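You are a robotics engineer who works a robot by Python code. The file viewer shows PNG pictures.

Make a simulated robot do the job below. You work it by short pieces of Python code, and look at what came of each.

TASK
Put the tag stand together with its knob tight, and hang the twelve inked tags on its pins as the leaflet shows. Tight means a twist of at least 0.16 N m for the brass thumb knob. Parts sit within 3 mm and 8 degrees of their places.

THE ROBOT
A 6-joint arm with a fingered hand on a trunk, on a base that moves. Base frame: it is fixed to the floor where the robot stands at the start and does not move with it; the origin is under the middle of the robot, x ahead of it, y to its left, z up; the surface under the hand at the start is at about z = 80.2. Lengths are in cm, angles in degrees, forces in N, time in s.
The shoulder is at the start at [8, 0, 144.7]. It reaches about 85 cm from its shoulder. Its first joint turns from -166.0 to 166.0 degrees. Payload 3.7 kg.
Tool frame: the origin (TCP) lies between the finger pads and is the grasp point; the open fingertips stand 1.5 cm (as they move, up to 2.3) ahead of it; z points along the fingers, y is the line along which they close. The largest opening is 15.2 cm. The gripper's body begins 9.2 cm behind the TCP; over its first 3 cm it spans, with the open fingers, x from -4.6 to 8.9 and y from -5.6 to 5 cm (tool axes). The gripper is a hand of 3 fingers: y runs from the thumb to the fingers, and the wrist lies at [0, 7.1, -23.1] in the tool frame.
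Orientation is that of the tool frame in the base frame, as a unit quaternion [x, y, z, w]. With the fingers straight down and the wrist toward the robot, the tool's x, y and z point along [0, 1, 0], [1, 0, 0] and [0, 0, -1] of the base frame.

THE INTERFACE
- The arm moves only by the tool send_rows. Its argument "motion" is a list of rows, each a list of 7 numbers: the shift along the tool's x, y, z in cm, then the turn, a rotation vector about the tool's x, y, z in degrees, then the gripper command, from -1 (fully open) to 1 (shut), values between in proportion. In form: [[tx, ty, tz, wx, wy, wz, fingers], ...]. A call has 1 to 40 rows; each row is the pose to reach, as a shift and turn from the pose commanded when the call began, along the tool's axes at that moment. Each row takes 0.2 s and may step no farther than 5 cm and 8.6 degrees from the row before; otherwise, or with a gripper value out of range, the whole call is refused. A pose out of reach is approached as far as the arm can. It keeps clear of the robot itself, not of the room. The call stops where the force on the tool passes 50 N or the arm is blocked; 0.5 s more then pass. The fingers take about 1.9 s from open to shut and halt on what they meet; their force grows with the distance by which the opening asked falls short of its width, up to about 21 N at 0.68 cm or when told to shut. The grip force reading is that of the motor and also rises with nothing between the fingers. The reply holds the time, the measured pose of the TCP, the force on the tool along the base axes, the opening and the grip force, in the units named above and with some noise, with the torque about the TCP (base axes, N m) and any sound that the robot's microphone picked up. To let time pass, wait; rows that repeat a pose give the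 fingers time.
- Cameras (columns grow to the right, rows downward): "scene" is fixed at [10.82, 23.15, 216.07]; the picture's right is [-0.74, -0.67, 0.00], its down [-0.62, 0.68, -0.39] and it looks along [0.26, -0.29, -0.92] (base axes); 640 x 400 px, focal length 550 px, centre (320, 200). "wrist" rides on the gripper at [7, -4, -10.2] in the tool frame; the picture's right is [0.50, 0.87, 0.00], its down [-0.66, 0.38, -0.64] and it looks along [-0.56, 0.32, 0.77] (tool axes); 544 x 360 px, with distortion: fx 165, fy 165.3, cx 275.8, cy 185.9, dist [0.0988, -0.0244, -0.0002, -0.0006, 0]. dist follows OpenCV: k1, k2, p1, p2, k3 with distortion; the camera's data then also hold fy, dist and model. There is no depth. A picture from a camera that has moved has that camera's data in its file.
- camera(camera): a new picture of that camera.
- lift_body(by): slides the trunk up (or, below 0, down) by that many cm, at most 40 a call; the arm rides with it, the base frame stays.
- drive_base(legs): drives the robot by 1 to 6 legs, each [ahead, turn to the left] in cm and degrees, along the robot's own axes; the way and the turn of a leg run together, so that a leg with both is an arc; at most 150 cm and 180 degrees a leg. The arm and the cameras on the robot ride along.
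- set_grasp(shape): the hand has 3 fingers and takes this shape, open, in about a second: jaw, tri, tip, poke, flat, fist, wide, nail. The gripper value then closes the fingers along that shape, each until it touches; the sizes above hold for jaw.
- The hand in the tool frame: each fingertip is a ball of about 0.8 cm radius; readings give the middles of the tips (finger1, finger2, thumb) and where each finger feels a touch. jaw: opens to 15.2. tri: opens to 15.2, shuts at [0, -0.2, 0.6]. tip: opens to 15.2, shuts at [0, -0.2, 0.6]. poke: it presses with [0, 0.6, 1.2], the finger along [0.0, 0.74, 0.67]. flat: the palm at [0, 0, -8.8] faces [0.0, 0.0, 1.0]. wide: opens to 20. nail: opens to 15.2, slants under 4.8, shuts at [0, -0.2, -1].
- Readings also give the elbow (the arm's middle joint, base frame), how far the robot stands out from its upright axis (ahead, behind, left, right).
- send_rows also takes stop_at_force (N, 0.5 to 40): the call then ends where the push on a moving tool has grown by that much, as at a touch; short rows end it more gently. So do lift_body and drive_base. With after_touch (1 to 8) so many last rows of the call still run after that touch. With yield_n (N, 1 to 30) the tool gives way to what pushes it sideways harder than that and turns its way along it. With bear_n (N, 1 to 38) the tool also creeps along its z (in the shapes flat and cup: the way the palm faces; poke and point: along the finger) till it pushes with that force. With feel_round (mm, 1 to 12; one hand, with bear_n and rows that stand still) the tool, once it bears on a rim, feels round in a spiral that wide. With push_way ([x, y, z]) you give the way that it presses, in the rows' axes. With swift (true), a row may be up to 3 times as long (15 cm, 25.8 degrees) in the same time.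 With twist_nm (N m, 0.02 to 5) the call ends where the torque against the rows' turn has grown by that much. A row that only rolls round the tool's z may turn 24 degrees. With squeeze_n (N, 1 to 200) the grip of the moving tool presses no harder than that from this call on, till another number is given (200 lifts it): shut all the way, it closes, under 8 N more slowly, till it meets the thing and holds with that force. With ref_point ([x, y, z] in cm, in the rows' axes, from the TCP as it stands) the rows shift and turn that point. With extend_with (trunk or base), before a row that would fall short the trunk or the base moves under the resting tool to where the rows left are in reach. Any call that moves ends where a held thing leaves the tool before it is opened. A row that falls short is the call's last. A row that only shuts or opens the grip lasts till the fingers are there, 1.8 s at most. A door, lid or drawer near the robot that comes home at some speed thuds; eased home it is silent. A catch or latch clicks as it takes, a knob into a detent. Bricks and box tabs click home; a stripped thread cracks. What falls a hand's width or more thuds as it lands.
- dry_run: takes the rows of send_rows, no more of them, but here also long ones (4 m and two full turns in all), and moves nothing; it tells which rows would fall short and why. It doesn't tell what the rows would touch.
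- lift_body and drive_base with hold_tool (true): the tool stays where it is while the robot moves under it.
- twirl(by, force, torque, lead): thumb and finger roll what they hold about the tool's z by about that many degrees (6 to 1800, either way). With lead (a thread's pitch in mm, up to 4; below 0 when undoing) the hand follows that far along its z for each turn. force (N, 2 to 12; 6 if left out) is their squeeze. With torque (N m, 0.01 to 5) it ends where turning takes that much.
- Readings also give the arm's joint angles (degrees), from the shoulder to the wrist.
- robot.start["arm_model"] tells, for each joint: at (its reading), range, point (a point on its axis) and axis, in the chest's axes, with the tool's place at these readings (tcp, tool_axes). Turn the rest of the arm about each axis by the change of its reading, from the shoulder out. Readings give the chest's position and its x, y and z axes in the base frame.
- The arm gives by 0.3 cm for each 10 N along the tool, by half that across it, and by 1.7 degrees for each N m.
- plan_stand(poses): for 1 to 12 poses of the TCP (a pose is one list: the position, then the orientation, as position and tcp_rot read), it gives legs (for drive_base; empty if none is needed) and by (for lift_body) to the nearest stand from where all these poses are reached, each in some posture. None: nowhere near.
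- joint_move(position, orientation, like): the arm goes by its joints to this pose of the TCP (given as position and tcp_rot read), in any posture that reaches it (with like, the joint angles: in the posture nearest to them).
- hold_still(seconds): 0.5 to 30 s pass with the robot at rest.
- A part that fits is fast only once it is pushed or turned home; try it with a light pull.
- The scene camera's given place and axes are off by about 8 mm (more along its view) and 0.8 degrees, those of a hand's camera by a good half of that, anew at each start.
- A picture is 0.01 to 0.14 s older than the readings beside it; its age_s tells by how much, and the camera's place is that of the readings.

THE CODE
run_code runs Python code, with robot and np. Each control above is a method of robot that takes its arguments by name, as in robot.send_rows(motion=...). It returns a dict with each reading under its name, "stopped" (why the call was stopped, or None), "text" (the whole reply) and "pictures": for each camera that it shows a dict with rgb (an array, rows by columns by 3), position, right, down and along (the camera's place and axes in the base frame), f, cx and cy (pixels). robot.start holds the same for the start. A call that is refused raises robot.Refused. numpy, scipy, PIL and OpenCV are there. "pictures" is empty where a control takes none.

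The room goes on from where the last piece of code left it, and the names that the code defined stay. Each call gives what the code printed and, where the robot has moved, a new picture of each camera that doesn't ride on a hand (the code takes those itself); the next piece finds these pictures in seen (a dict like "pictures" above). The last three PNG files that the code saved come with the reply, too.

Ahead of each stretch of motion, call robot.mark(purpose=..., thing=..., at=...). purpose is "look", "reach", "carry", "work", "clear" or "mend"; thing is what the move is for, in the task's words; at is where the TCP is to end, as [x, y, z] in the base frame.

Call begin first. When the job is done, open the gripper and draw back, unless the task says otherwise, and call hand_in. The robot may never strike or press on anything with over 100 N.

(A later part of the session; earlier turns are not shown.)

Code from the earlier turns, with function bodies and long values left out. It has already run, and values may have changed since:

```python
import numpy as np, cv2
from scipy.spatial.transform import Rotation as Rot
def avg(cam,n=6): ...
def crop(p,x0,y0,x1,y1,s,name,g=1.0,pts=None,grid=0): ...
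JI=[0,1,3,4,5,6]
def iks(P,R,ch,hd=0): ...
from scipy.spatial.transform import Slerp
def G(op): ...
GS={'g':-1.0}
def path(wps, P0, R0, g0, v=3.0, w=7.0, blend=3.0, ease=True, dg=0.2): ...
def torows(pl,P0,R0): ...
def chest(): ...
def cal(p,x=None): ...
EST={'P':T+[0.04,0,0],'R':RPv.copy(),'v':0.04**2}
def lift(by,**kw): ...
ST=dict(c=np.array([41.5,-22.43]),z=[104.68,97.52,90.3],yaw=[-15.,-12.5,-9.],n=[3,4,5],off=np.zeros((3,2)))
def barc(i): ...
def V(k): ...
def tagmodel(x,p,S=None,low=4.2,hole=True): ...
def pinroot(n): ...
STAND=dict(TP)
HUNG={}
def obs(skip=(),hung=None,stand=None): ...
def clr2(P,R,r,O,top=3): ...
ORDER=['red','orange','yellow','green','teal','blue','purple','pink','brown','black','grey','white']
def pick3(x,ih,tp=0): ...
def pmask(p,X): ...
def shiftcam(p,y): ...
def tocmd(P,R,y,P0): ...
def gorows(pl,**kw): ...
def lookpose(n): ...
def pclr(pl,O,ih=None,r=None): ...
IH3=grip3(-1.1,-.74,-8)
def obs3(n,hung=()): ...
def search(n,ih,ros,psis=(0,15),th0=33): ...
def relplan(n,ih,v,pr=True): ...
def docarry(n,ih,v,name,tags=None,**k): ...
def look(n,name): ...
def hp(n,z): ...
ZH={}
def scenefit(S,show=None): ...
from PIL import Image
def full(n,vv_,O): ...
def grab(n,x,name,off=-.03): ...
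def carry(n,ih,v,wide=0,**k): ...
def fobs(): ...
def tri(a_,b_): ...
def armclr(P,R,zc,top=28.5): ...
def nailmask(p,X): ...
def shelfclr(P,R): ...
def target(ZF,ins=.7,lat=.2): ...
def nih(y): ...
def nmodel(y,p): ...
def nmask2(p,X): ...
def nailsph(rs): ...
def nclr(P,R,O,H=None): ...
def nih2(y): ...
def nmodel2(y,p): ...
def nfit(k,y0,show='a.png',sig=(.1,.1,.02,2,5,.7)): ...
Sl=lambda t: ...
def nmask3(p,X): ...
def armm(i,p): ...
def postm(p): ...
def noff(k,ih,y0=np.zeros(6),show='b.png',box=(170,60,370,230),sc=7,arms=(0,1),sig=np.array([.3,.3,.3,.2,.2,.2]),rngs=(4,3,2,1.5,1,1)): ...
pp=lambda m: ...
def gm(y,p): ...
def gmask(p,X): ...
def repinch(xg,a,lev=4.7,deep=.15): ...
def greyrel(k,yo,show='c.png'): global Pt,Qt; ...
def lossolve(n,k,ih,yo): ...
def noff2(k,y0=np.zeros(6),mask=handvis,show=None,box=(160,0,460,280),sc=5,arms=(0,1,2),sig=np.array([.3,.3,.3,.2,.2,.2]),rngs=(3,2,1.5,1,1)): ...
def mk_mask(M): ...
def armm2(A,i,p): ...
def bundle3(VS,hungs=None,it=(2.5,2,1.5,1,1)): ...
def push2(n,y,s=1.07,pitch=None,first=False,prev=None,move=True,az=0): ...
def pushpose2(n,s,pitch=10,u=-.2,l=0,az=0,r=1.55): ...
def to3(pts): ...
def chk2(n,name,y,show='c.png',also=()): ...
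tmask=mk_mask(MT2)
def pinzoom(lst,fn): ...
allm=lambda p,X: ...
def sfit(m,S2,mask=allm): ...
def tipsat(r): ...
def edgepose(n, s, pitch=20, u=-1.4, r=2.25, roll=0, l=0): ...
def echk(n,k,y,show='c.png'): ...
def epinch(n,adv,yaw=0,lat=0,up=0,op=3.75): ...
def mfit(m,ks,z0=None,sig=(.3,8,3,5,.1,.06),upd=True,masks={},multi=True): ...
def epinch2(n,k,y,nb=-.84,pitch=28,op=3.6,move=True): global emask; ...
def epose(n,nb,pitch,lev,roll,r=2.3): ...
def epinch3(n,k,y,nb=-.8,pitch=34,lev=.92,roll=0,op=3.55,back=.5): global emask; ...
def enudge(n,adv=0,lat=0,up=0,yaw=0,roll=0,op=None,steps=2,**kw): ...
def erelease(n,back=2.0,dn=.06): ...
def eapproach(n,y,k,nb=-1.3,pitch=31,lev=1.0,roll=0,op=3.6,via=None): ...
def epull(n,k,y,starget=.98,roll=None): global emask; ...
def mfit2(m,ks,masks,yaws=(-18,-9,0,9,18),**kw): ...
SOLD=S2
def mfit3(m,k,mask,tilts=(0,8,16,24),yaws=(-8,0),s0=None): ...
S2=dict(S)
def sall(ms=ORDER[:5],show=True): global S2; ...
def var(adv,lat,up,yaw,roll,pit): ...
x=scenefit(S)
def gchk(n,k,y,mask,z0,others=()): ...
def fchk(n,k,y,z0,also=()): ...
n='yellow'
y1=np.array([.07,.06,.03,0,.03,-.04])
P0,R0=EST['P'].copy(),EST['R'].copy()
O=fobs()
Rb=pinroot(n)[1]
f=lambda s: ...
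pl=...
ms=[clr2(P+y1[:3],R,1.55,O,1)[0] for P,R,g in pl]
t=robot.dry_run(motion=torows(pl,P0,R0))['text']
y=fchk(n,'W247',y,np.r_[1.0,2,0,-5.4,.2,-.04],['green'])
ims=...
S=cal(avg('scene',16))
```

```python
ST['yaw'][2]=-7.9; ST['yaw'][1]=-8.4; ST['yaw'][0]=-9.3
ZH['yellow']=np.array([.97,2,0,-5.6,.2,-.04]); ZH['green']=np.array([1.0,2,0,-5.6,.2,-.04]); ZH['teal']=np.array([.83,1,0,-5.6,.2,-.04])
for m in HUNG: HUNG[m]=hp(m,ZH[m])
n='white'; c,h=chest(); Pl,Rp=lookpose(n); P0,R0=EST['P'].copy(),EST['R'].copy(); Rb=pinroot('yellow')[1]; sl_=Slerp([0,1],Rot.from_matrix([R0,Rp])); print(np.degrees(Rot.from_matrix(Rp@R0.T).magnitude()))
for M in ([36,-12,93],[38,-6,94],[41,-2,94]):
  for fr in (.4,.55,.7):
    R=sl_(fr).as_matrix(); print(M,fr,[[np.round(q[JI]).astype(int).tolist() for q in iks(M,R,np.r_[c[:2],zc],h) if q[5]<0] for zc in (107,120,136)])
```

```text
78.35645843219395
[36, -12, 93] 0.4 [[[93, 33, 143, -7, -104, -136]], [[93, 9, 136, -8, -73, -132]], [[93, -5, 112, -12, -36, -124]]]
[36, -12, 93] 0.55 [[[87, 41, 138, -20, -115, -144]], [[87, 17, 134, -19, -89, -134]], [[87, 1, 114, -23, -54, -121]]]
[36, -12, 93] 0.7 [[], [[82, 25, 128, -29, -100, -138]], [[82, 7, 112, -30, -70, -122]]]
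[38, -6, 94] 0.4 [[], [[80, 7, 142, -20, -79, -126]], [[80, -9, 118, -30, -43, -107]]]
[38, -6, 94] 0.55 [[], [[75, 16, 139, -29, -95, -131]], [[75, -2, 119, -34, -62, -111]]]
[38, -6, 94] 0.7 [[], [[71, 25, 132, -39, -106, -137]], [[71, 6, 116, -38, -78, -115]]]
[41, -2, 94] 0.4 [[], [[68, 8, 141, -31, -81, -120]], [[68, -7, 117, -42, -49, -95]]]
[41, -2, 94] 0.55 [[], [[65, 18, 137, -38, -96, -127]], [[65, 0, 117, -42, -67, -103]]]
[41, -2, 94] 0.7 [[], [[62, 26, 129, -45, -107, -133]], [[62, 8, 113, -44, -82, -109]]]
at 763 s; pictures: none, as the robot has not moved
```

```python
M=np.array([34.8,-11.0,92.5]); RM=sl_(.38).as_matrix()
wps=[(P0-Rb[:,0]*.35,R0,None),(P0-Rb[:,0]*2.6,R0,None),(P0-Rb[:,0]*3.6+Rb[:,1]*3+[0,0,1],sl_(.1).as_matrix(),None),(M,RM,G(1.5))]
pl=path(wps,P0,R0,GS['g'],[.4,1.1,2.5,2.5],7,1.5,True,.2); O=fobs(); print([clr2(P+y[:3],R,1.6,O,1)[0] for P,R,g in pl]); t=robot.dry_run(motion=torows(pl,P0,R0))['text']; print(t)
print([[np.round(q[JI]).astype(int).tolist() for q in iks(M,RM,np.r_[c[:2],zc],h) if q[5]<0] for zc in (107,120,136)],[armclr(M,RM,zc) for zc in (107,136)])
if 'every row is in reach' in t:
    robot.mark(purpose='reach',thing='white tag',at=[float(t) for t in Pl]); r=gorows(pl)
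    if not r['stopped']: sall()
```

```text
[(0.37, 'pins/thumb'), (0.51, 'pins/thumb'), (1.13, 'pins/thumb'), (1.65, 'pins/thumb'), (2.22, 'pins/f2'), (2.86, 'pins/thumb'), (2.97, 'pins/f2'), (3.78, 'pins/thumb'), (3.93, 'pins/thumb')]
would fall short: row 9 (row 9: joint 3 at its end (1 is at the shoulder); short by 0.5 cm and 1.0 degrees; the last pose is in reach with the trunk moved by -5.0 cm; with extend_with the robot looks for a place from which the rows are in reach)
fingertips at the last pose, as now bent (base frame): [[34.4, -10.7, 91.0], [36.3, -10.0, 92.8], [35.3, -12.6, 92.7]]
[[], [[94, 5, 138, -5, -70, -132]], [[94, -8, 113, -10, -32, -126]]] [None, ([94, -8, 113, -10, -32, -126], [1.1, 20.8, 101.7], 73.2)]
at 763 s; pictures: scene
```

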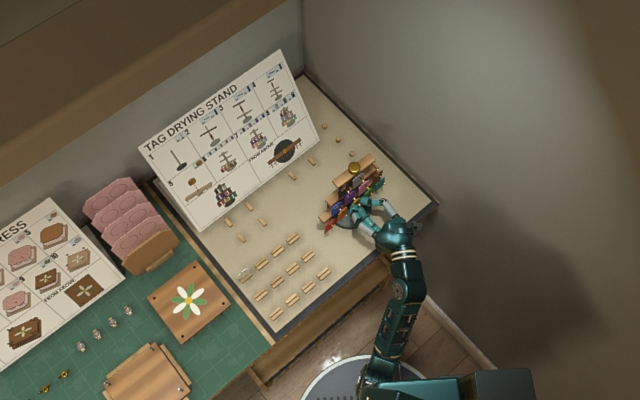

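```python
M=np.array([34.6,-15.0,91.3]); RM=sl_(.36).as_matrix()
wps=[(P0-Rb[:,0]*.35,R0,None),(P0-Rb[:,0]*2.6,R0,None),(P0-Rb[:,0]*3.4+Rb[:,1]*2.2+[0,0,.8],sl_(.1).as_matrix(),None),(M,RM,G(1.55))]
pl=path(wps,P0,R0,GS['g'],[.4,1.1,2.5,2.5],7,1.5,True,.2); print([clr2(P+y[:3],R,1.6,O,1)[0] for P,R,g in pl]); t=robot.dry_run(motion=torows(pl,P0,R0))['text']; print(t)
qs=[[np.round(q[JI]).astype(int).tolist() for q in iks(M,RM,np.r_[c[:2],zc],h) if q[5]<0] for zc in (107,114,120,128,136)]; print(qs)
if 'every row is in reach' in t and all(qs):
    robot.mark(purpose='reach',thing='white tag',at=[float(t) for t in Pl]); r=gorows(pl)
    if not r['stopped']: r=lift(29,hold_tool=True); x=scenefit(cal(avg('scene',12))); sall(ORDER[:11])
```

```text
[(0.36, 'pins/thumb'), (0.48, 'pins/thumb'), (1.01, 'pins/thumb'), (1.56, 'pins/thumb'), (2.14, 'pins/thumb'), (2.23, 'pins/f2'), (2.77, 'pins/f2'), (2.83, 'pins/f2'), (2.74, 'pins/f2')]
every row is in reach
fingertips at the last pose, as now bent (base frame): [[34.2, -14.7, 89.8], [36.1, -14.0, 91.6], [35.1, -16.6, 91.5]]
[[[101, 28, 141, 2, -94, -135]], [[101, 15, 137, 2, -78, -136]], [[101, 7, 131, 2, -63, -136]], [[101, 0, 120, 3, -45, -137]], [[101, -4, 105, 4, -27, -139]]]
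stopped None | P [ 34.62 -15.02  91.3 ] inn [ 0.03 -0.03 -0.  ] [ 0.05 -0.45  0.01] F [0.2, 0.4, 0.9] M [-0.01, 0.03, 0.0] op 1.48 gf 0.0 q [101, 28, 141, 2, -94, -135] chest [-3.69, 14.21, 107.05]
   fingertips: [[1.31, 0.78, 0.58], [-1.37, 0.71, 0.61], [0.03, -1.62, 0.62]]
stopped None | P [ 34.73 -15.05  91.19] inn [ 0.16 -0.05 -0.15] [-0.04 -0.19  0.3 ] F [-0.2, 0.0, 0.5] M [0.0, -0.04, 0.01] op 1.48 gf 0.1 q [101, -4, 105, 6, -27, -140] chest [-3.62, 14.14, 135.76]
   fingertips: [[1.31, 0.78, 0.58], [-1.37, 0.71, 0.61], [0.03, -1.62, 0.62]]
fit [ 0.043 -0.087  0.396  0.803  0.04 ] n [286] med 0.36 inl 0.7
yaws [-8.9  -7.6  -7.86]
red fit [ 1.041  2.32   0.079  4.811 -0.161 -0.049] n [50] med 0.12 inl 0.82
orange fit [ 0.722  4.48   0.325  3.629 -0.133 -0.049] n [48] med 0.08 inl 0.96
yellow fit [ 0.943  3.179  0.629 -5.228  0.217 -0.053] n [50] med 0.06 inl 0.94
green fit [ 1.006  0.817  0.564 -6.045  0.186 -0.048] n [49] med 0.1 inl 0.8
teal fit [ 0.8    2.429 -0.129 -5.468  0.217 -0.054] n [46] med 0.09 inl 0.87
blue fit [ 0.868 -0.925  0.837 -3.24   0.081 -0.047] n [50] med 0.1 inl 0.92
purple fit [ 0.768 -1.707  1.148 -5.482  0.145 -0.046] n [50] med 0.19 inl 0.7
pink fit [ 0.879 -0.05   0.757 -4.938  0.127 -0.045] n [50] med 0.19 inl 0.86
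brown fit [ 1.069 -1.341  0.555 -4.943  0.203 -0.053] n [49] med 0.24 inl 0.84
black fit [ 0.619  0.853  0.376 -3.521  0.049 -0.045] n [46] med 0.15 inl 0.7
grey fit [ 0.736 -2.632  0.692 -6.064  0.181 -0.047] n [51] med 0.07 inl 0.88
at 770 s; pictures: scene, s.png
```

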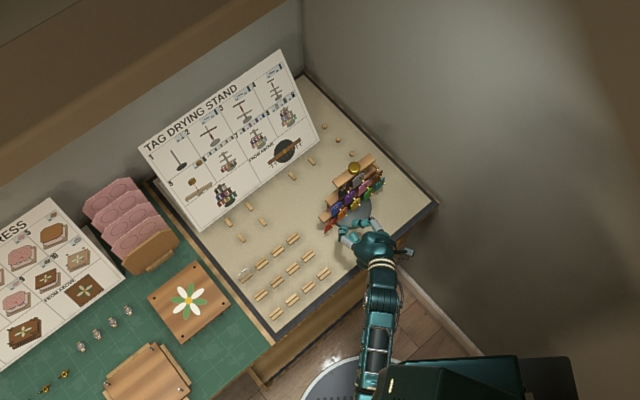

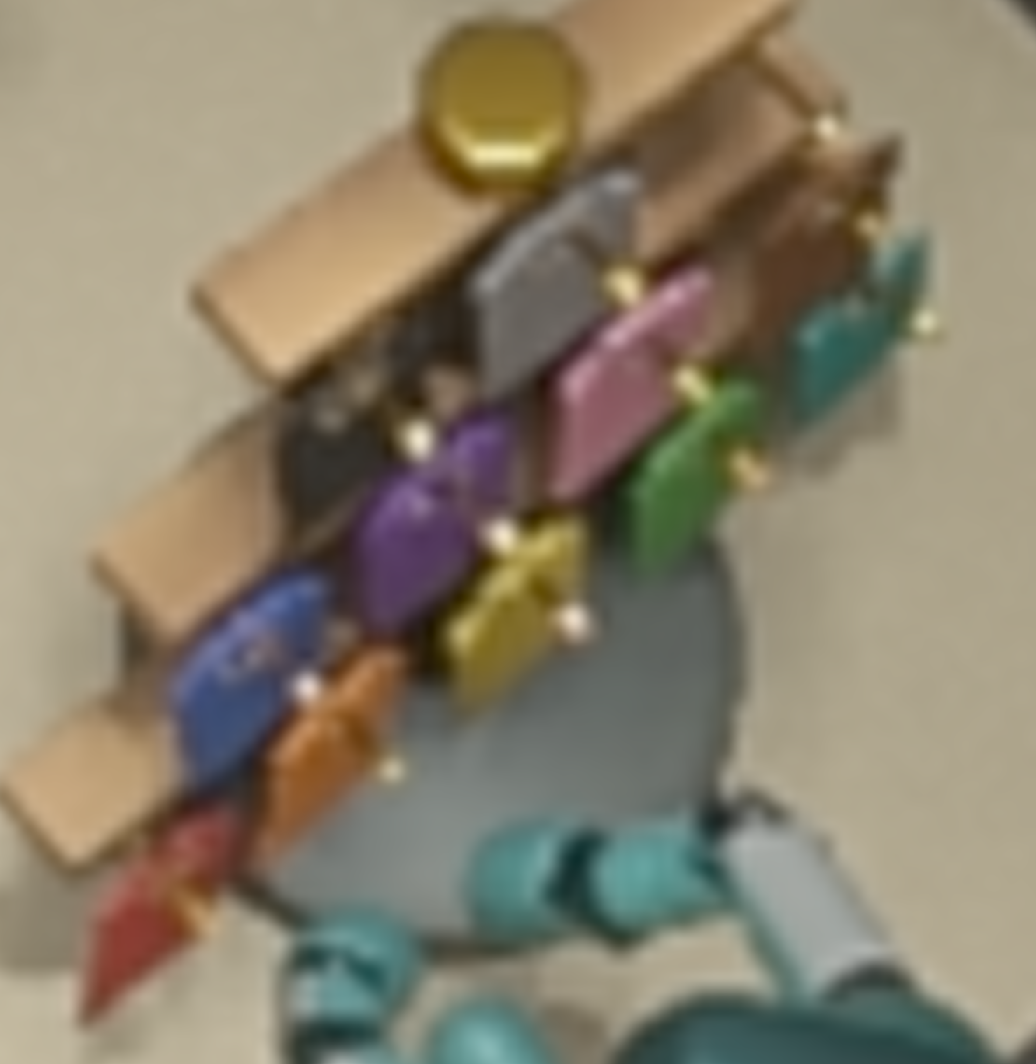

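```python
n='white'; P0,R0=EST['P'].copy(),EST['R'].copy(); sl_=Slerp([0,1],Rot.from_matrix([R0,Rp]))
wps=[(np.array([36.2,-7.5,92.6]),sl_(.35).as_matrix(),G(1.5)),(Pl+[0,0,2.6],Rp,G(1.5)),(Pl,Rp,None)]; vv=[3,3.6,1.1]
pl=path(wps,P0,R0,GS['g'],vv,7,2,True,.2); m=pclr(pl,fobs(),r=1.6); t=robot.dry_run(motion=torows(pl,P0,R0))['text']; print(m,t)
if m>.25 and 'every row is in reach' in t:
    robot.mark(purpose='reach',thing='white tag',at=[float(t) for t in pick3(STAND[n],IH3,1)[0]]); gorows(pl); xn=look('white','W248'); w=V('W248'); crop(w,235,120,335,220,11,'c.png',g=.7,pts=tagmodel(xn,w)[0]); print(np.round(xn,2))
```

```text
hand 2.50:pins/f2 2.85:pins/f2 3.44:pins/thumb 4.75:red/thumb 5.79:blue/thumb 7.60:blue/thumb 7.66:rails/f1 5.22:white/f2 3.32:white/f2 2.59:white/f2 1.71:white/f1 1.11:white/f1 0.92:white/f1
ik ok True q5 [-29, -51, -74, -92, -102, -102, -101] q3 [107, 116, 114, 102, 82, 71, 69]
0.92 every row is in reach
fingertips at the last pose, as now bent (base frame): [[47.4, 9.2, 88.0], [50.0, 8.8, 88.1], [48.3, 6.6, 88.4]]
stopped None | P [48.53  8.12 88.75] inn [-0.08 -0.18  0.06] [-0.16  0.35 -0.32] F [-0.8, 0.3, -0.8] M [0.02, -0.01, -0.02] op 1.48 gf 0.1 q [46, 32, 69, -49, -102, -94] chest [-3.6, 14.14, 135.75]
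   fingertips: [[1.31, 0.78, 0.58], [-1.37, 0.71, 0.61], [0.03, -1.62, 0.62]]
rack true-EST [-0.05  0.01  0.1   0.12  0.08  0.11] n 194 med 0.22
by rack [48.82  9.36 86.75]
fit [48.864  9.354 86.746 -7.557  0.01   0.179] n [17] med 0.17 inl 0.94
[48.86  9.35 86.75 -7.56  0.01  0.18]
at 773 s; pictures: scene, W248.png, c.png
```

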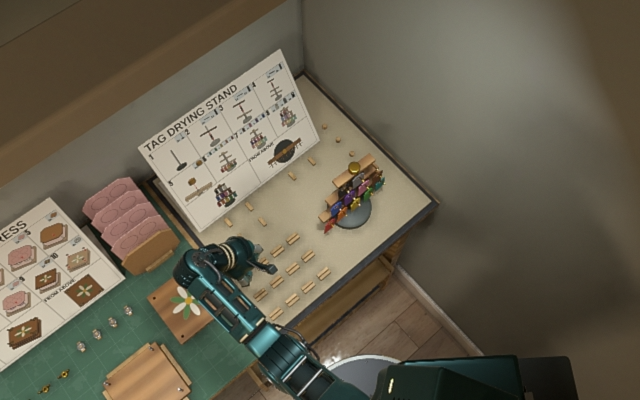

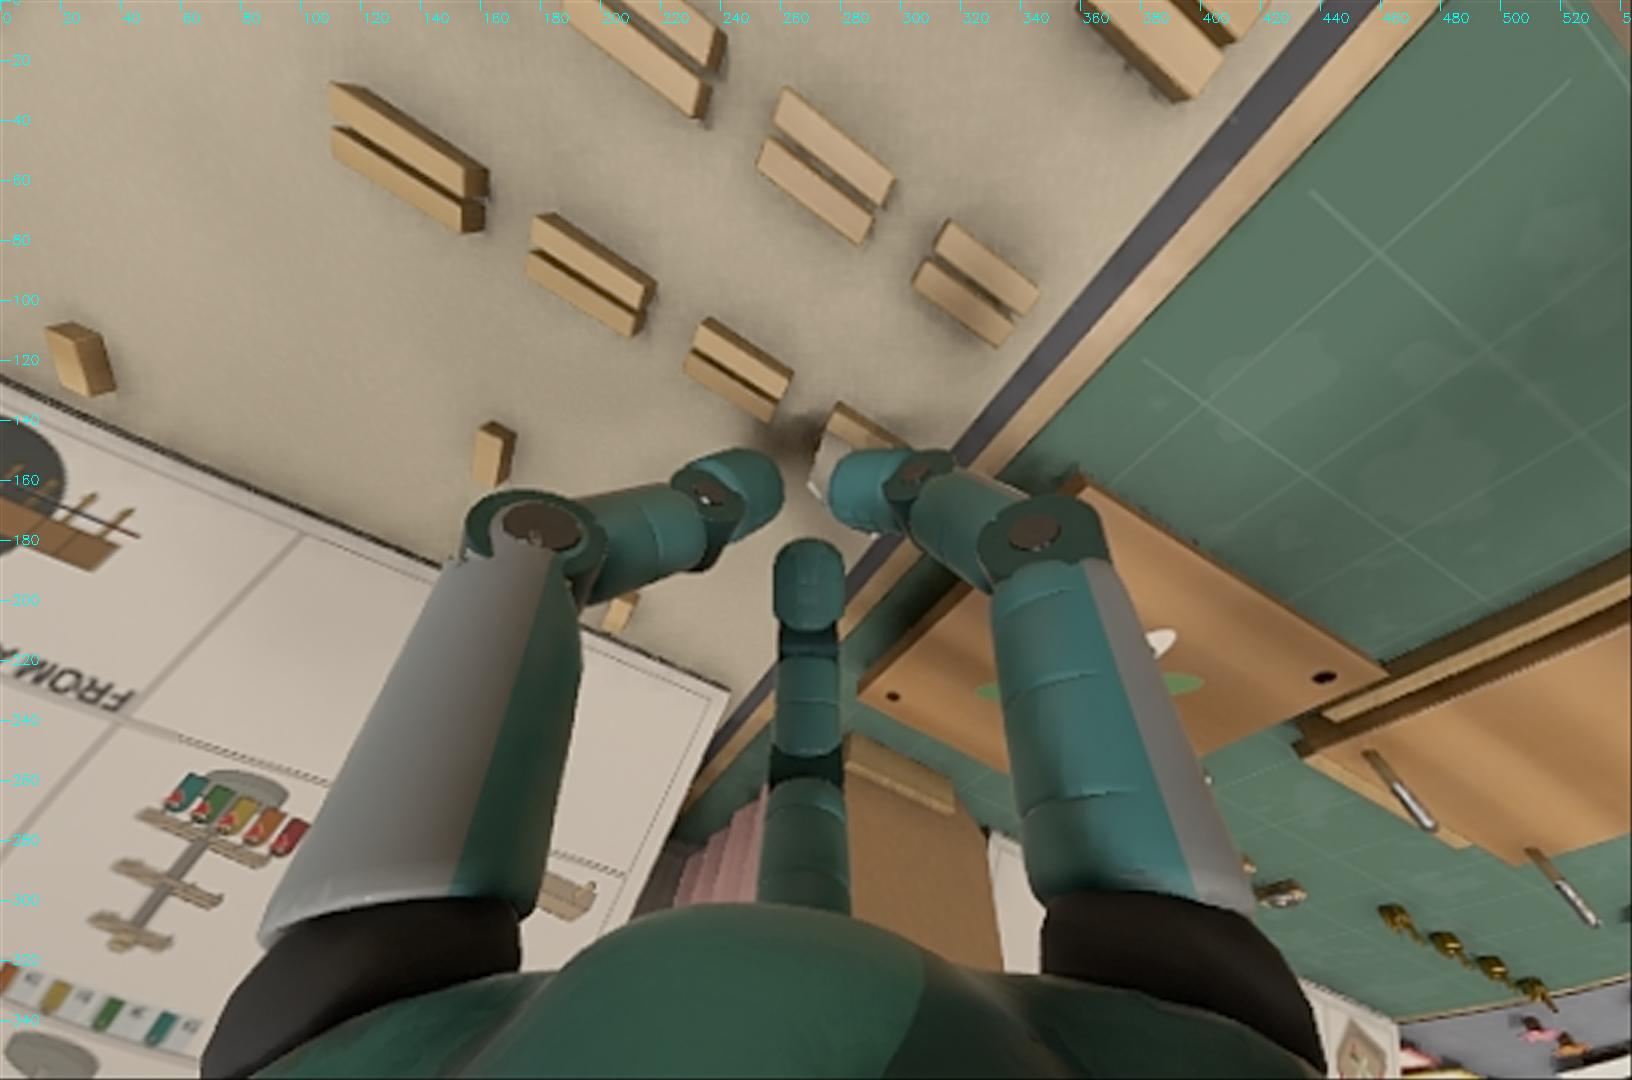

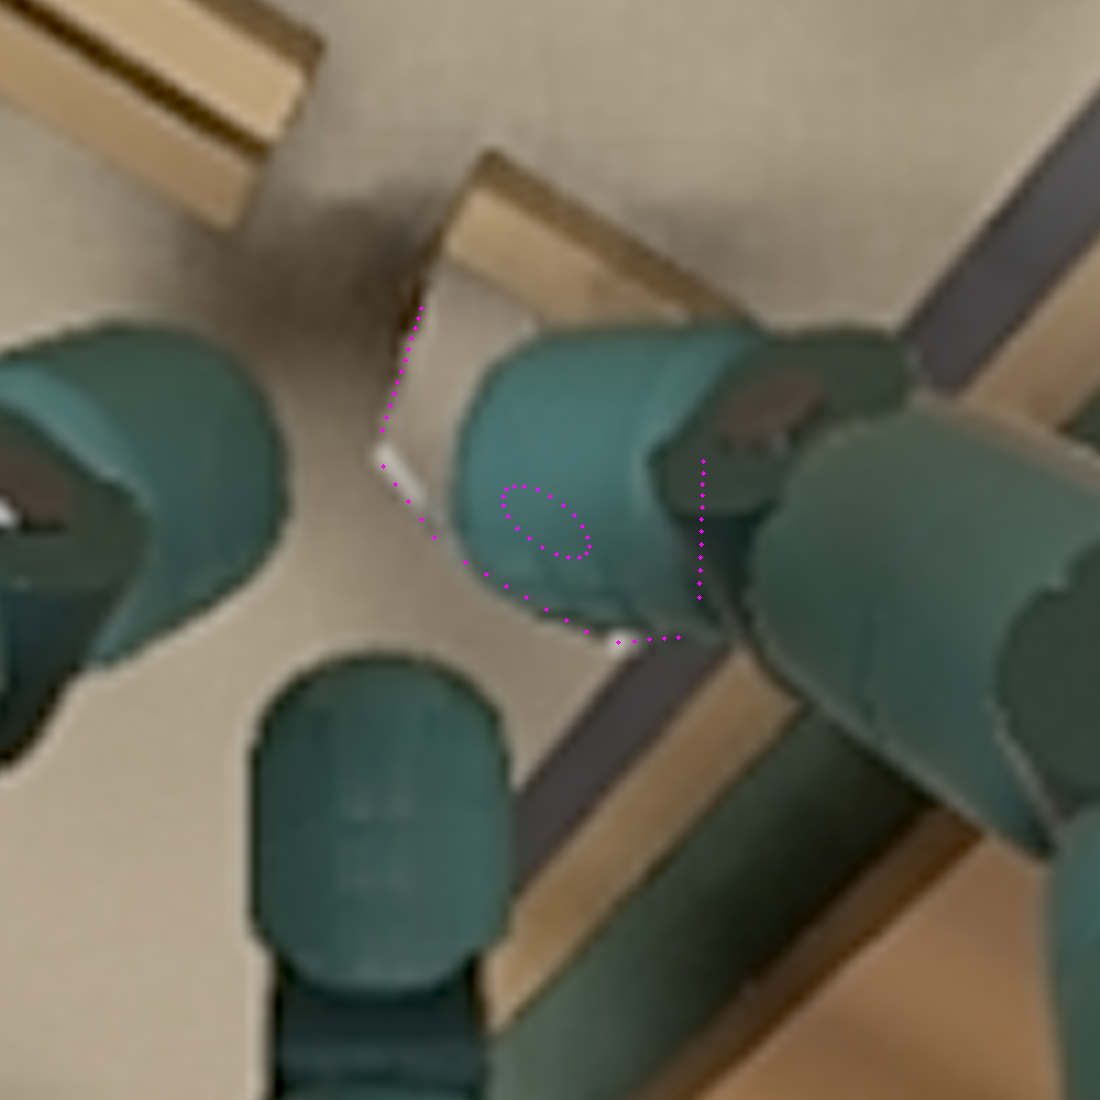

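```python
ih=grab('white',xn,'W249')
```

```text
room [(0.42, 'white/f1'), (2.72, 'rails/f1'), (3.97, 'table/f1')] [(4.01, 'table/f1'), (14.52, 'leaflet/f2'), (16.08, 'stand/thumb')]
stopped None | P [48.66  7.91 86.59] inn [ 0.03  0.18 -0.01] [ 0.14 -0.06  0.14] F [0.5, 0.8, 0.4] M [-0.01, -0.01, -0.01] op 1.1 gf 0.1 q [47, 32, 65, -48, -98, -91] chest [-3.6, 14.14, 135.75]
   fingertips: [[1.26, 0.7, 0.59], [-1.28, 0.65, 0.68], [0.0, -1.41, 0.6]]
rack true-EST [-0.01  0.08 -0.02  0.04 -0.02  0.19] n 197 med 0.26
fit [48.798  9.332 86.873 -7.879 -0.461 -0.371] n [36] med 0.17 inl 0.89
pick - here [-0.06 -0.13  0.13]
stopped None | P [48.63  7.84 86.72] inn [0.15 0.12 0.01] [ 0.18 -0.02  0.14] F [0.3, 0.6, 0.2] M [0.04, 0.02, 0.02] op 0.43 gf 0.1 q [47, 32, 66, -48, -98, -91] chest [-3.62, 14.14, 135.75]
   mean force: [-0.2, 0.03, -0.1] | fingertips: [[0.92, 0.55, 0.63], [-0.86, 0.45, 0.66], [-0.05, -1.0, 0.5]]
stopped None | P [48.67  7.86 86.72] inn [ 0.11  0.08 -0.01] [ 0.12 -0.01  0.09] F [0.4, 0.5, -0.1] M [-0.01, 0.03, 0.0] op 0.02 gf 1.7 q [47, 32, 66, -48, -98, -91] chest [-3.6, 14.14, 135.75]
   mean force: [0.02, 0.0, 0.52] | fingertips: [[0.78, 0.41, 0.61], [-0.82, 0.4, 0.58], [-0.03, -0.79, 0.54]] | touch: [[0.07, 0.4, 0.58], [-0.09, 0.31, 0.62], [0.0, -0.09, 0.56]]
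grid [0.04 0.04] score 5.36
fit [-0.014  1.458 -0.401  0.405 -0.148  7.523] n [49] med 0.13 inl 0.86
pinch on tag [-0.02 -1.12 -0.76] margin 0.31 hole [-0.02  1.59  0.62]
at 777 s; pictures: scene, c.png
```

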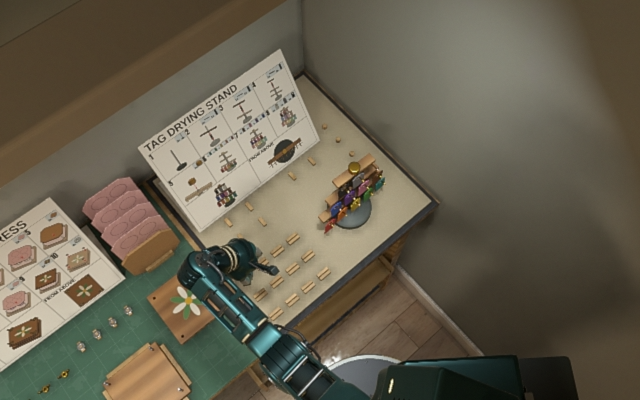

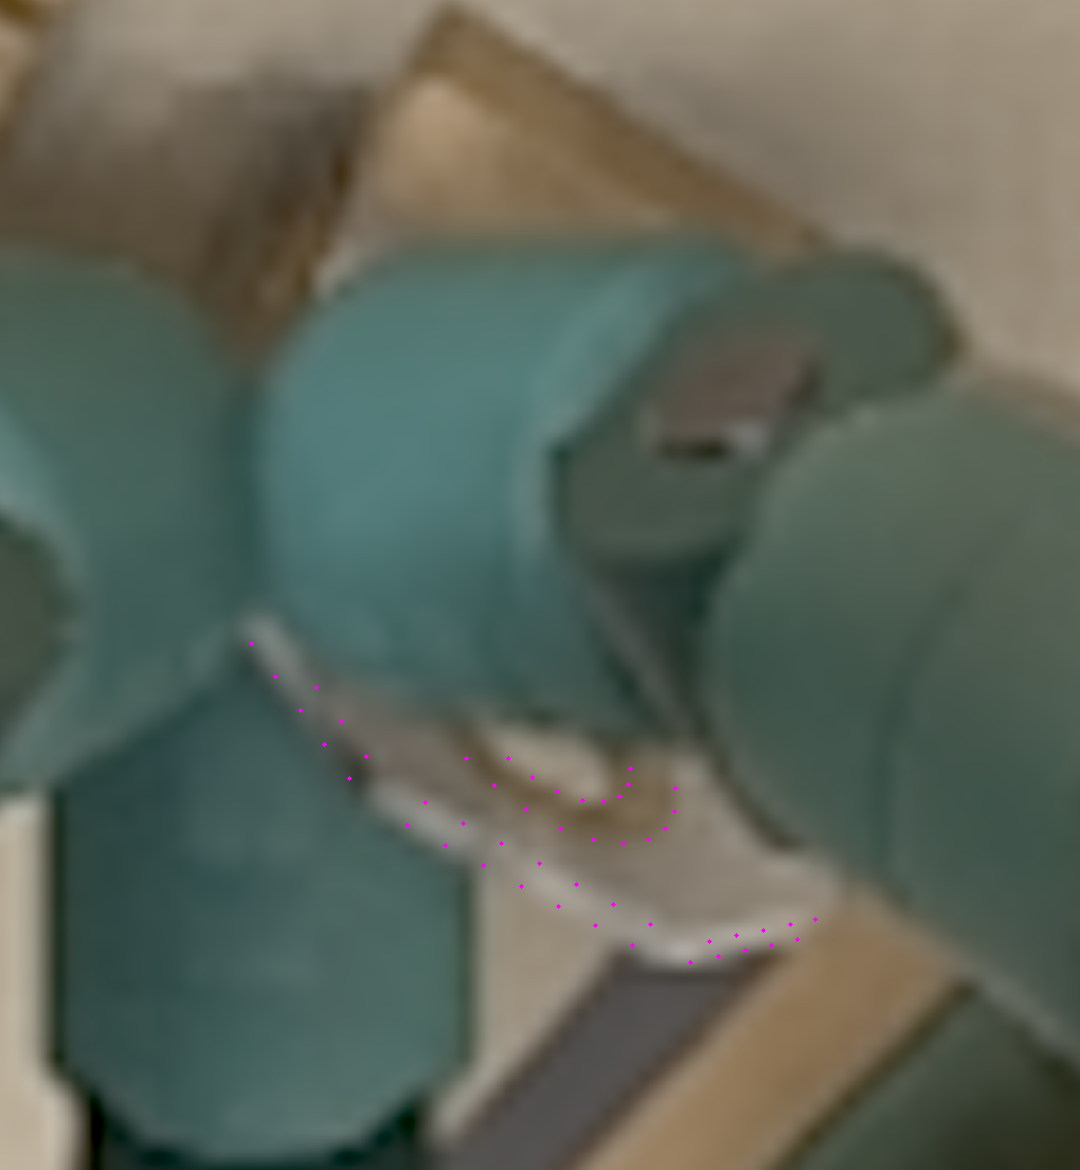

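```python
n='white'; out=search(n,ih,(10,20,30,40),psis=(10,25),th0=28)
O3=obs3(n,ORDER[:11]); O3.pop('wall')
for v_ in out.values(): full(n,v_,O3)
```

```text
white [21.64  7.15 10.    1.6 ] tilt 23 [('own', 0.12), ('head', 0.12), ('stand', 0.15), ('hole', 0.21), ('T_stand', 1.33)] [[94, 34, 97, -27, -76, -132]]
white [17.72 11.19 20.    1.59] tilt 21 [('head', 0.14), ('own', 0.14), ('stand', 0.15), ('hole', 0.22), ('T_stand', 1.32)] [[90, 30, 99, -36, -69, -132]]
white [17.47 18.87 30.    1.55] tilt 25 [('own', 0.15), ('head', 0.15), ('stand', 0.16), ('hole', 0.2), ('T_stand', 1.03)] [[90, 24, 103, -38, -58, -132]]
white [21.13 32.81 40.    1.43] tilt 38 [('hole', 0.13), ('own', 0.18), ('head', 0.19), ('stand', 0.2), ('T_stand', 0.46)] [[95, 17, 106, -26, -39, -137]]
[21.64, 7.15, 10.0, 1.6] tilt 23 rim 0.19 0.19 0.17 [('own', 0.12), ('head', 0.12), ('stand', 0.15), ('hole', 0.21), ('T_stand', 1.33), ('T_grey', 1.37)] at [-0.8 -0.7  1. ]
[17.72, 11.19, 20.0, 1.59] tilt 21 rim 0.20 0.19 0.18 [('head', 0.14), ('own', 0.14), ('stand', 0.15), ('hole', 0.22), ('T_stand', 1.32), ('T_grey', 1.58)] at [-0.7 -0.5  1.1]
[17.47, 18.87, 30.0, 1.55] tilt 25 rim 0.19 0.19 0.16 [('own', 0.15), ('head', 0.15), ('stand', 0.16), ('hole', 0.2), ('T_stand', 1.03), ('T_grey', 1.68)] at [-0.8 -0.6  1. ]
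[21.13, 32.81, 40.0, 1.43] tilt 38 rim 0.15 0.14 0.09 [('hole', 0.13), ('own', 0.18), ('head', 0.19), ('stand', 0.2), ('T_stand', 0.46), ('grey', 1.22)] at [-1.   3.1  3. ]
at 777 s; pictures: none, as the robot has not moved
```

```python
for v_ in ([17.5,19,30,1.55],[21,22,30,1.5],[24,22,30,1.47],[26,24,30,1.45],[20,26,32,1.48],[22,20,25,1.52],[20,28,36,1.46]):
    full(n,v_,O3); print('    top rim %.2f'%(v_[3]+.44*np.sin(np.radians(v_[0]))),end=' '); relplan(n,ih,np.array(v_,float))
```

```text
[17.5, 19.0, 30.0, 1.55] tilt 26 rim 0.19 0.19 0.16 [('head', 0.15), ('own', 0.15), ('stand', 0.16), ('hole', 0.2), ('T_stand', 1.03), ('grey', 1.68)] at [-0.8 -0.6  1. ]
    top rim 1.68 d1 [-0.22 -0.21  1.18] d2 [-0.06 -0.15  0.75] ['stand 0.35', 'stand 0.73', 'stand 1.11', 'stand 1.24'] [1.27 1.27 1.11 1.35]
[21.0, 22.0, 30.0, 1.5] tilt 30 rim 0.17 0.18 0.14 [('own', 0.14), ('stand', 0.16), ('head', 0.17), ('hole', 0.18), ('T_stand', 0.86), ('T_grey', 1.68)] at [-0.8 -0.6  1.1]
    top rim 1.66 d1 [-0.23 -0.19  0.98] d2 [-0.06 -0.15  0.75] ['stand 0.37', 'stand 0.74', 'stand 1.12', 'stand 1.29'] [1.12 1.12 0.95 1.19]
[24.0, 22.0, 30.0, 1.47] tilt 32 rim 0.17 0.17 0.13 [('own', 0.1), ('hole', 0.17), ('head', 0.19), ('stand', 0.19), ('T_stand', 0.79), ('T_grey', 1.63)] at [-0.8 -0.6  1.1]
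    top rim 1.65 d1 [-0.23 -0.19  0.81] d2 [-0.06 -0.15  0.75] ['stand 0.38', 'stand 0.76', 'stand 1.14', 'stand 1.34'] [0.99 1.   0.82 1.07]
[26.0, 24.0, 30.0, 1.45] tilt 35 rim 0.16 0.16 0.12 [('own', 0.11), ('hole', 0.15), ('head', 0.19), ('stand', 0.19), ('T_stand', 0.71), ('T_grey', 1.63)] at [-0.8 -0.6  1.1]
    top rim 1.64 d1 [-0.24 -0.18  0.7 ] d2 [-0.06 -0.15  0.75] ['stand 0.39', 'stand 0.77', 'stand 1.16', 'stand 1.38'] [0.91 0.92 0.74 0.99]
[20.0, 26.0, 32.0, 1.48] tilt 32 rim 0.17 0.17 0.13 [('stand', 0.13), ('hole', 0.16), ('head', 0.17), ('own', 0.18), ('T_stand', 0.76), ('grey', 1.57)] at [-0.7 -0.5  1.1]
    top rim 1.63 d1 [-0.26 -0.29  1.1 ] d2 [-0.06 -0.15  0.75] ['stand 0.36', 'stand 0.73', 'stand 1.11', 'stand 1.28'] [1.25 1.25 1.07 1.3 ]
[22.0, 20.0, 25.0, 1.52] tilt 29 rim 0.18 0.18 0.14 [('stand', 0.13), ('own', 0.15), ('head', 0.15), ('hole', 0.18), ('T_stand', 0.97), ('T_grey', 1.63)] at [-0.8 -0.7  1. ]
    top rim 1.68 d1 [-0.24 -0.25  0.75] d2 [-0.06 -0.15  0.75] ['stand 0.39', 'stand 0.77', 'stand 1.15', 'stand 1.34'] [0.84 0.85 0.71 0.97]
[20.0, 28.0, 36.0, 1.46] tilt 34 rim 0.16 0.17 0.12 [('stand', 0.15), ('hole', 0.16), ('own', 0.17), ('head', 0.18), ('T_stand', 0.65), ('grey', 1.38)] at [-0.7  2.9  3.1]
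    top rim 1.61 d1 [-0.3  -0.31  1.23] d2 [-0.06 -0.15  0.75] ['stand 0.35', 'stand 0.72', 'stand 1.10', 'stand 1.26'] [1.42 1.42 1.23 1.42]
at 777 s; pictures: none, as the robot has not moved
```

```python
v=relplan(n,ih,np.array([23,22,30,1.48])); v[6]=.65; full(n,v,O3)
for wd in (0,3):
    wps,vv=carry(n,ih,v,wide=wd); pl=path(wps,EST['P'],EST['R'],GS['g'],vv,7,2,True,.2); print(wd,[np.round(w_[0],1).tolist() for w_ in wps],len(pl)); pclr(pl,obs(skip=[n]),ih,.94)
```

```text
d1 [-0.23 -0.18  0.87] d2 [-0.06 -0.15  0.75] ['stand 0.38', 'stand 0.75', 'stand 1.14', 'stand 1.32'] [1.03 1.04 0.86 1.11]
[23.0, 22.0, 30.0, 1.48, -0.23, -0.18, 0.65, -0.06, -0.15, 0.75] tilt 31 rim 0.17 0.18 0.13 [('own', 0.11), ('hole', 0.17), ('stand', 0.18), ('head', 0.18), ('T_stand', 0.81), ('T_grey', 1.65)] at [-0.8 -0.6  1.1]
0 [[48.7, 7.9, 88.3], [47.4, 7.6, 93.7], [33.1, -13.6, 104.3], [32.0, -26.3, 105.6], [34.6, -26.8, 105.6]] 20
hand 3.15:rails/f1 3.93:rails/f1 5.51:rails/f1 7.71:rails/f1 9.79:rails/f1 11.46:rails/f1 12.09:blue/thumb 9.67:blue/thumb 7.85:blue/thumb 6.47:black/thumb 5.31:pins/thumb 4.77:pins/thumb 3.90:pins/f2 3.54:pins/f2 3.47:pins/f2 3.37:pins/f2 2.71:pins/f2 1.85:pins/f2 1.25:pins/f2 1.04:pins/f2
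tag -0.53:rails -0.16:rails 1.41:rails 3.59:rails 5.65:rails 7.26:rails 8.67:rails 9.99:red 7.78:red 5.07:blue 3.72:pins 3.94:pins 4.32:pins 4.10:pins 4.23:pins 3.69:pins 3.47:pins 2.69:pins 2.14:pins 1.91:pins
ik ok True q5 [-98, -101, -106, -101, -93, -83, -72, -62, -55, -55] q3 [65, 71, 85, 102, 116, 125, 126, 120, 114, 111]
3 [[48.7, 7.9, 88.3], [47.6, 8.5, 93.7], [33.6, -10.6, 104.3], [31.3, -26.2, 105.6], [34.6, -26.8, 105.6]] 21
hand 3.16:rails/f1 3.96:rails/f1 5.60:rails/f1 7.85:rails/f1 9.97:rails/f1 11.70:rails/f1 12.99:blue/thumb 10.69:blue/thumb 9.07:blue/thumb 7.73:black/thumb 6.63:pins/thumb 5.51:pins/thumb 4.37:pins/f2 3.83:pins/f2 4.04:pins/f2 4.08:pins/f2 3.61:pins/f2 2.79:pins/f2 1.88:pins/f2 1.25:pins/f2 1.04:pins/f2
tag -0.53:rails -0.13:rails 1.50:rails 3.73:rails 5.82:rails 7.50:rails 9.03:rails 10.59:rails 8.85:blue 6.09:blue 4.92:pins 4.46:pins 4.36:pins 4.49:pins 4.68:pins 4.27:pins 4.20:pins 3.57:pins 2.72:pins 2.14:pins 1.91:pins
ik ok True q5 [-98, -102, -106, -102, -93, -83, -73, -63, -56, -55, -55] q3 [65, 71, 85, 104, 119, 129, 128, 122, 116, 112, 111]
at 777 s; pictures: none, as the robot has not moved
```

```python
ih2,y=docarry(n,ih,v,'W250',wide=0)
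```

```text
hand 3.15:rails/f1 3.93:rails/f1 5.51:rails/f1 7.71:rails/f1 9.79:rails/f1 11.46:rails/f1 12.09:blue/thumb 9.67:blue/thumb 7.85:blue/thumb 6.47:black/thumb 5.31:pins/thumb 4.77:pins/thumb 3.90:pins/f2 3.54:pins/f2 3.47:pins/f2 3.37:pins/f2 2.71:pins/f2 1.85:pins/f2 1.25:pins/f2 1.04:pins/f2
tag -0.53:rails -0.16:rails 1.41:rails 3.59:rails 5.65:rails 7.26:rails 8.67:rails 9.99:red 7.78:red 5.07:blue 3.72:pins 3.94:pins 4.32:pins 4.10:pins 4.23:pins 3.69:pins 3.47:pins 2.69:pins 2.14:pins 1.91:pins
ik ok True q5 [-98, -101, -106, -101, -93, -83, -72, -62, -55, -55] q3 [65, 71, 85, 102, 116, 125, 126, 120, 114, 111]
stopped None | P [ 34.57 -26.82 105.71] inn [ 0.01 -0.07  0.1 ] [-0.06  0.25 -0.11] F [-0.3, -0.5, -0.1] M [-0.02, 0.01, 0.01] op 0.03 gf 1.9 q [96, 19, 111, -26, -55, -136] chest [-3.63, 14.14, 135.75]
   fingertips: [[0.78, 0.41, 0.61], [-0.82, 0.4, 0.58], [-0.03, -0.79, 0.54]] | touch: [[0.12, 0.27, 0.61], [-0.13, 0.34, 0.64], [0.05, -0.1, 0.67]]
grid [0. 0.] score 8.6
fit [-0.007  1.405 -0.421  0.739  1.05   9.077] n [53] med 0.13 inl 0.96
pinch on tag [-0.   -1.09 -0.76] margin 0.33 hole [0.01 1.57 0.6 ]
W250 true-EST [-0.11  0.17 -0.01 -0.2  -0.17 -0.1 ] n 430 med 0.24 sd [0.03 0.02 0.02]
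hole s,left,up [4.86 0.06 0.14]
at 781 s; pictures: scene, W250.png, c.png
```

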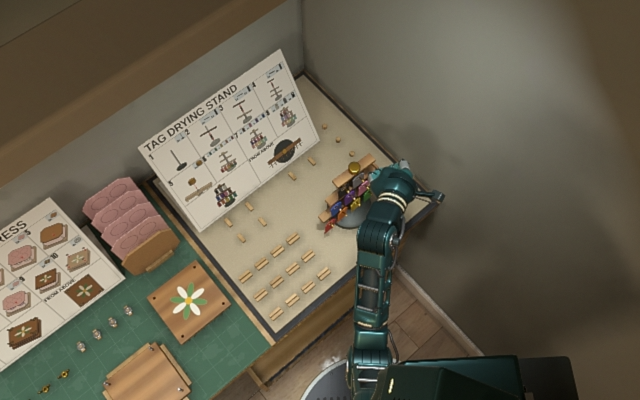

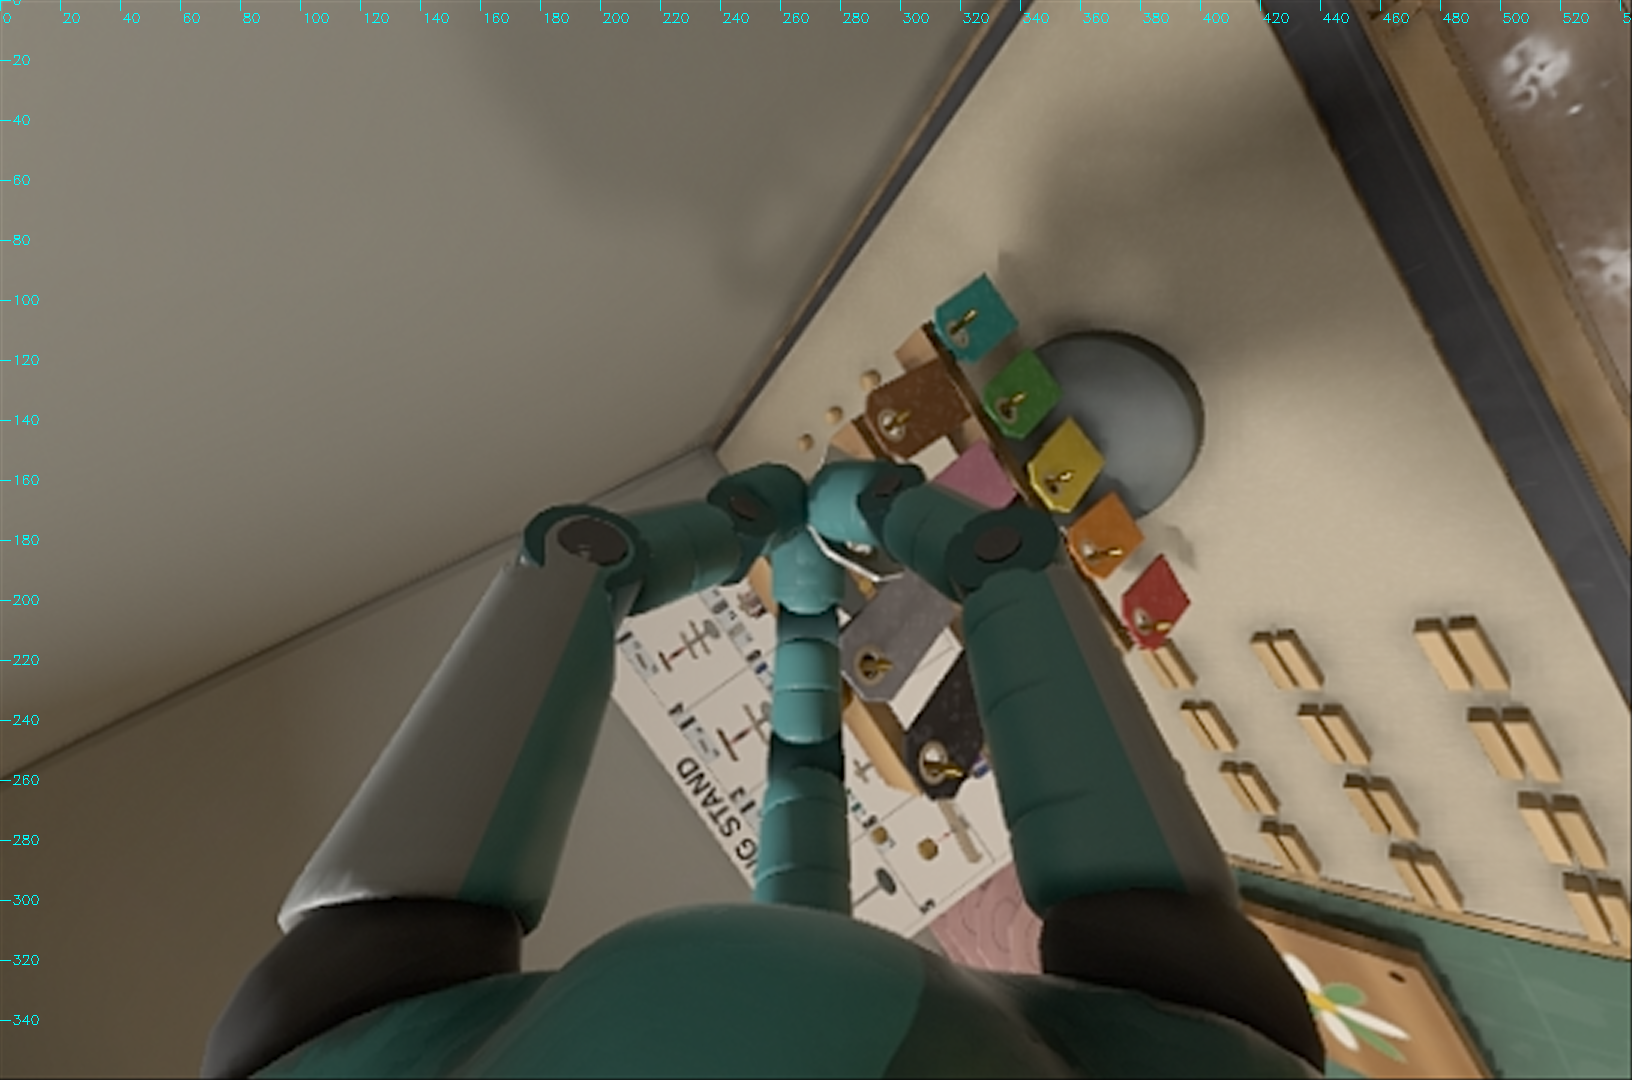

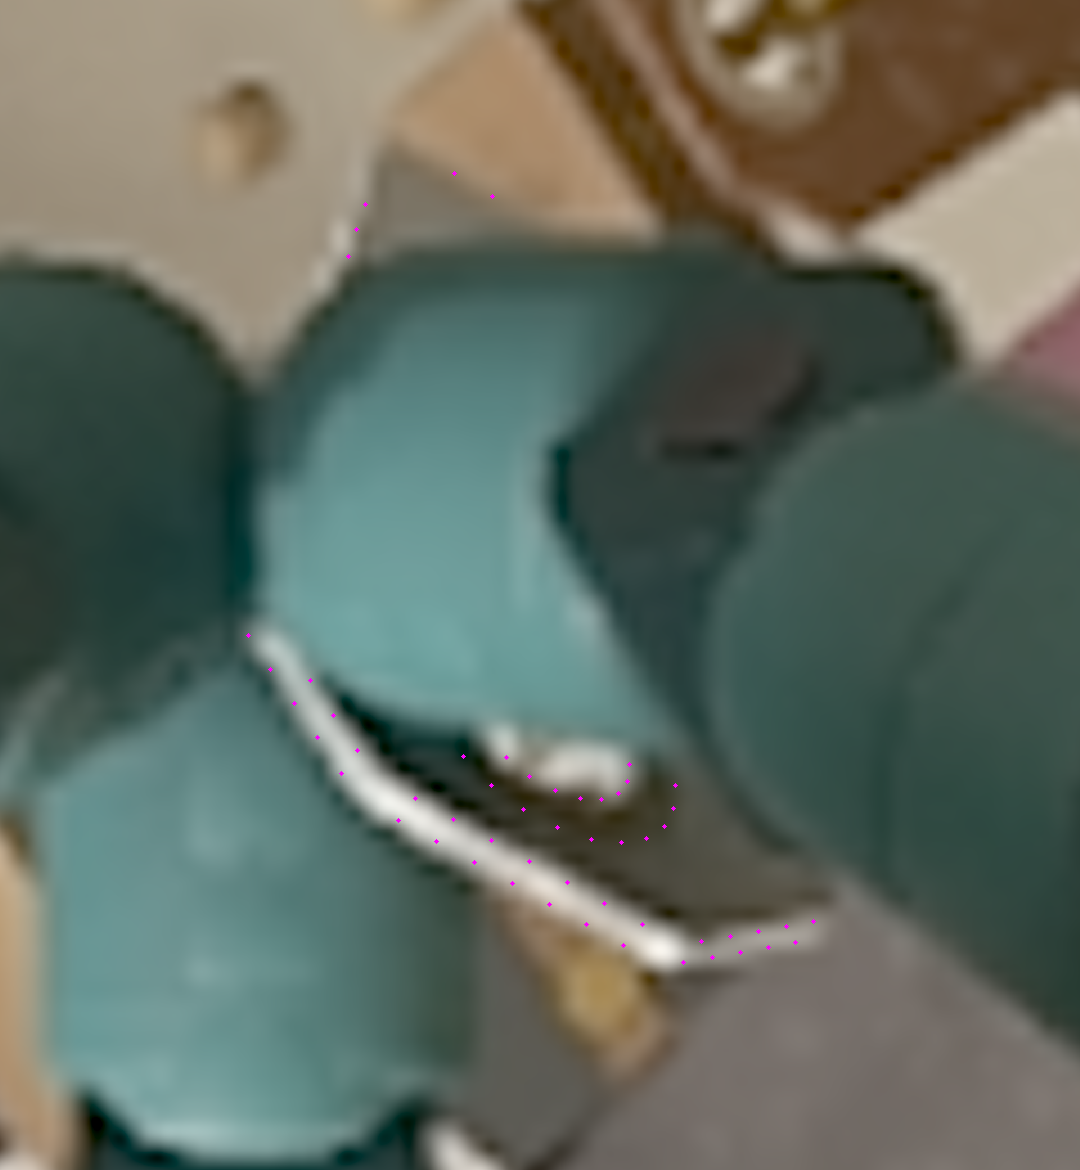

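```python
A,YY=bundle3({'W250':pmask}); print(np.round([[*barc(i),ST['yaw'][i]] for i in range(3)],2))
p=shiftcam(V('W250'),y); pts=np.vstack([armm(0,p)[0]]); crop(p,240,165,340,275,10,'c.png',g=.6,pts=pts)
print(clr2(EST['P'],EST['R'],.94,fobs(),6))
```

```text
[[ 41.37 -22.38 104.69  -8.  ]
 [ 41.45 -22.46  97.48  -7.77]
 [ 41.41 -22.48  90.28  -7.75]] sd yaw [0.86 0.58 0.24]
W250 [-0.01  0.16 -0.04 -0.05  0.04  0.03] 156 0.2
[[ 41.38 -22.37 104.72  -9.3 ]
 [ 41.45 -22.41  97.48  -8.4 ]
 [ 41.38 -22.5   90.25  -7.9 ]]
[(1.1, 'pins/f2'), (2.99, 'stand/f2'), (3.06, 'grey/f2'), (5.47, 'black/f2'), (7.53, 'brown/f2'), (7.67, 'pink/f2')]
at 781 s; pictures: c.png
```

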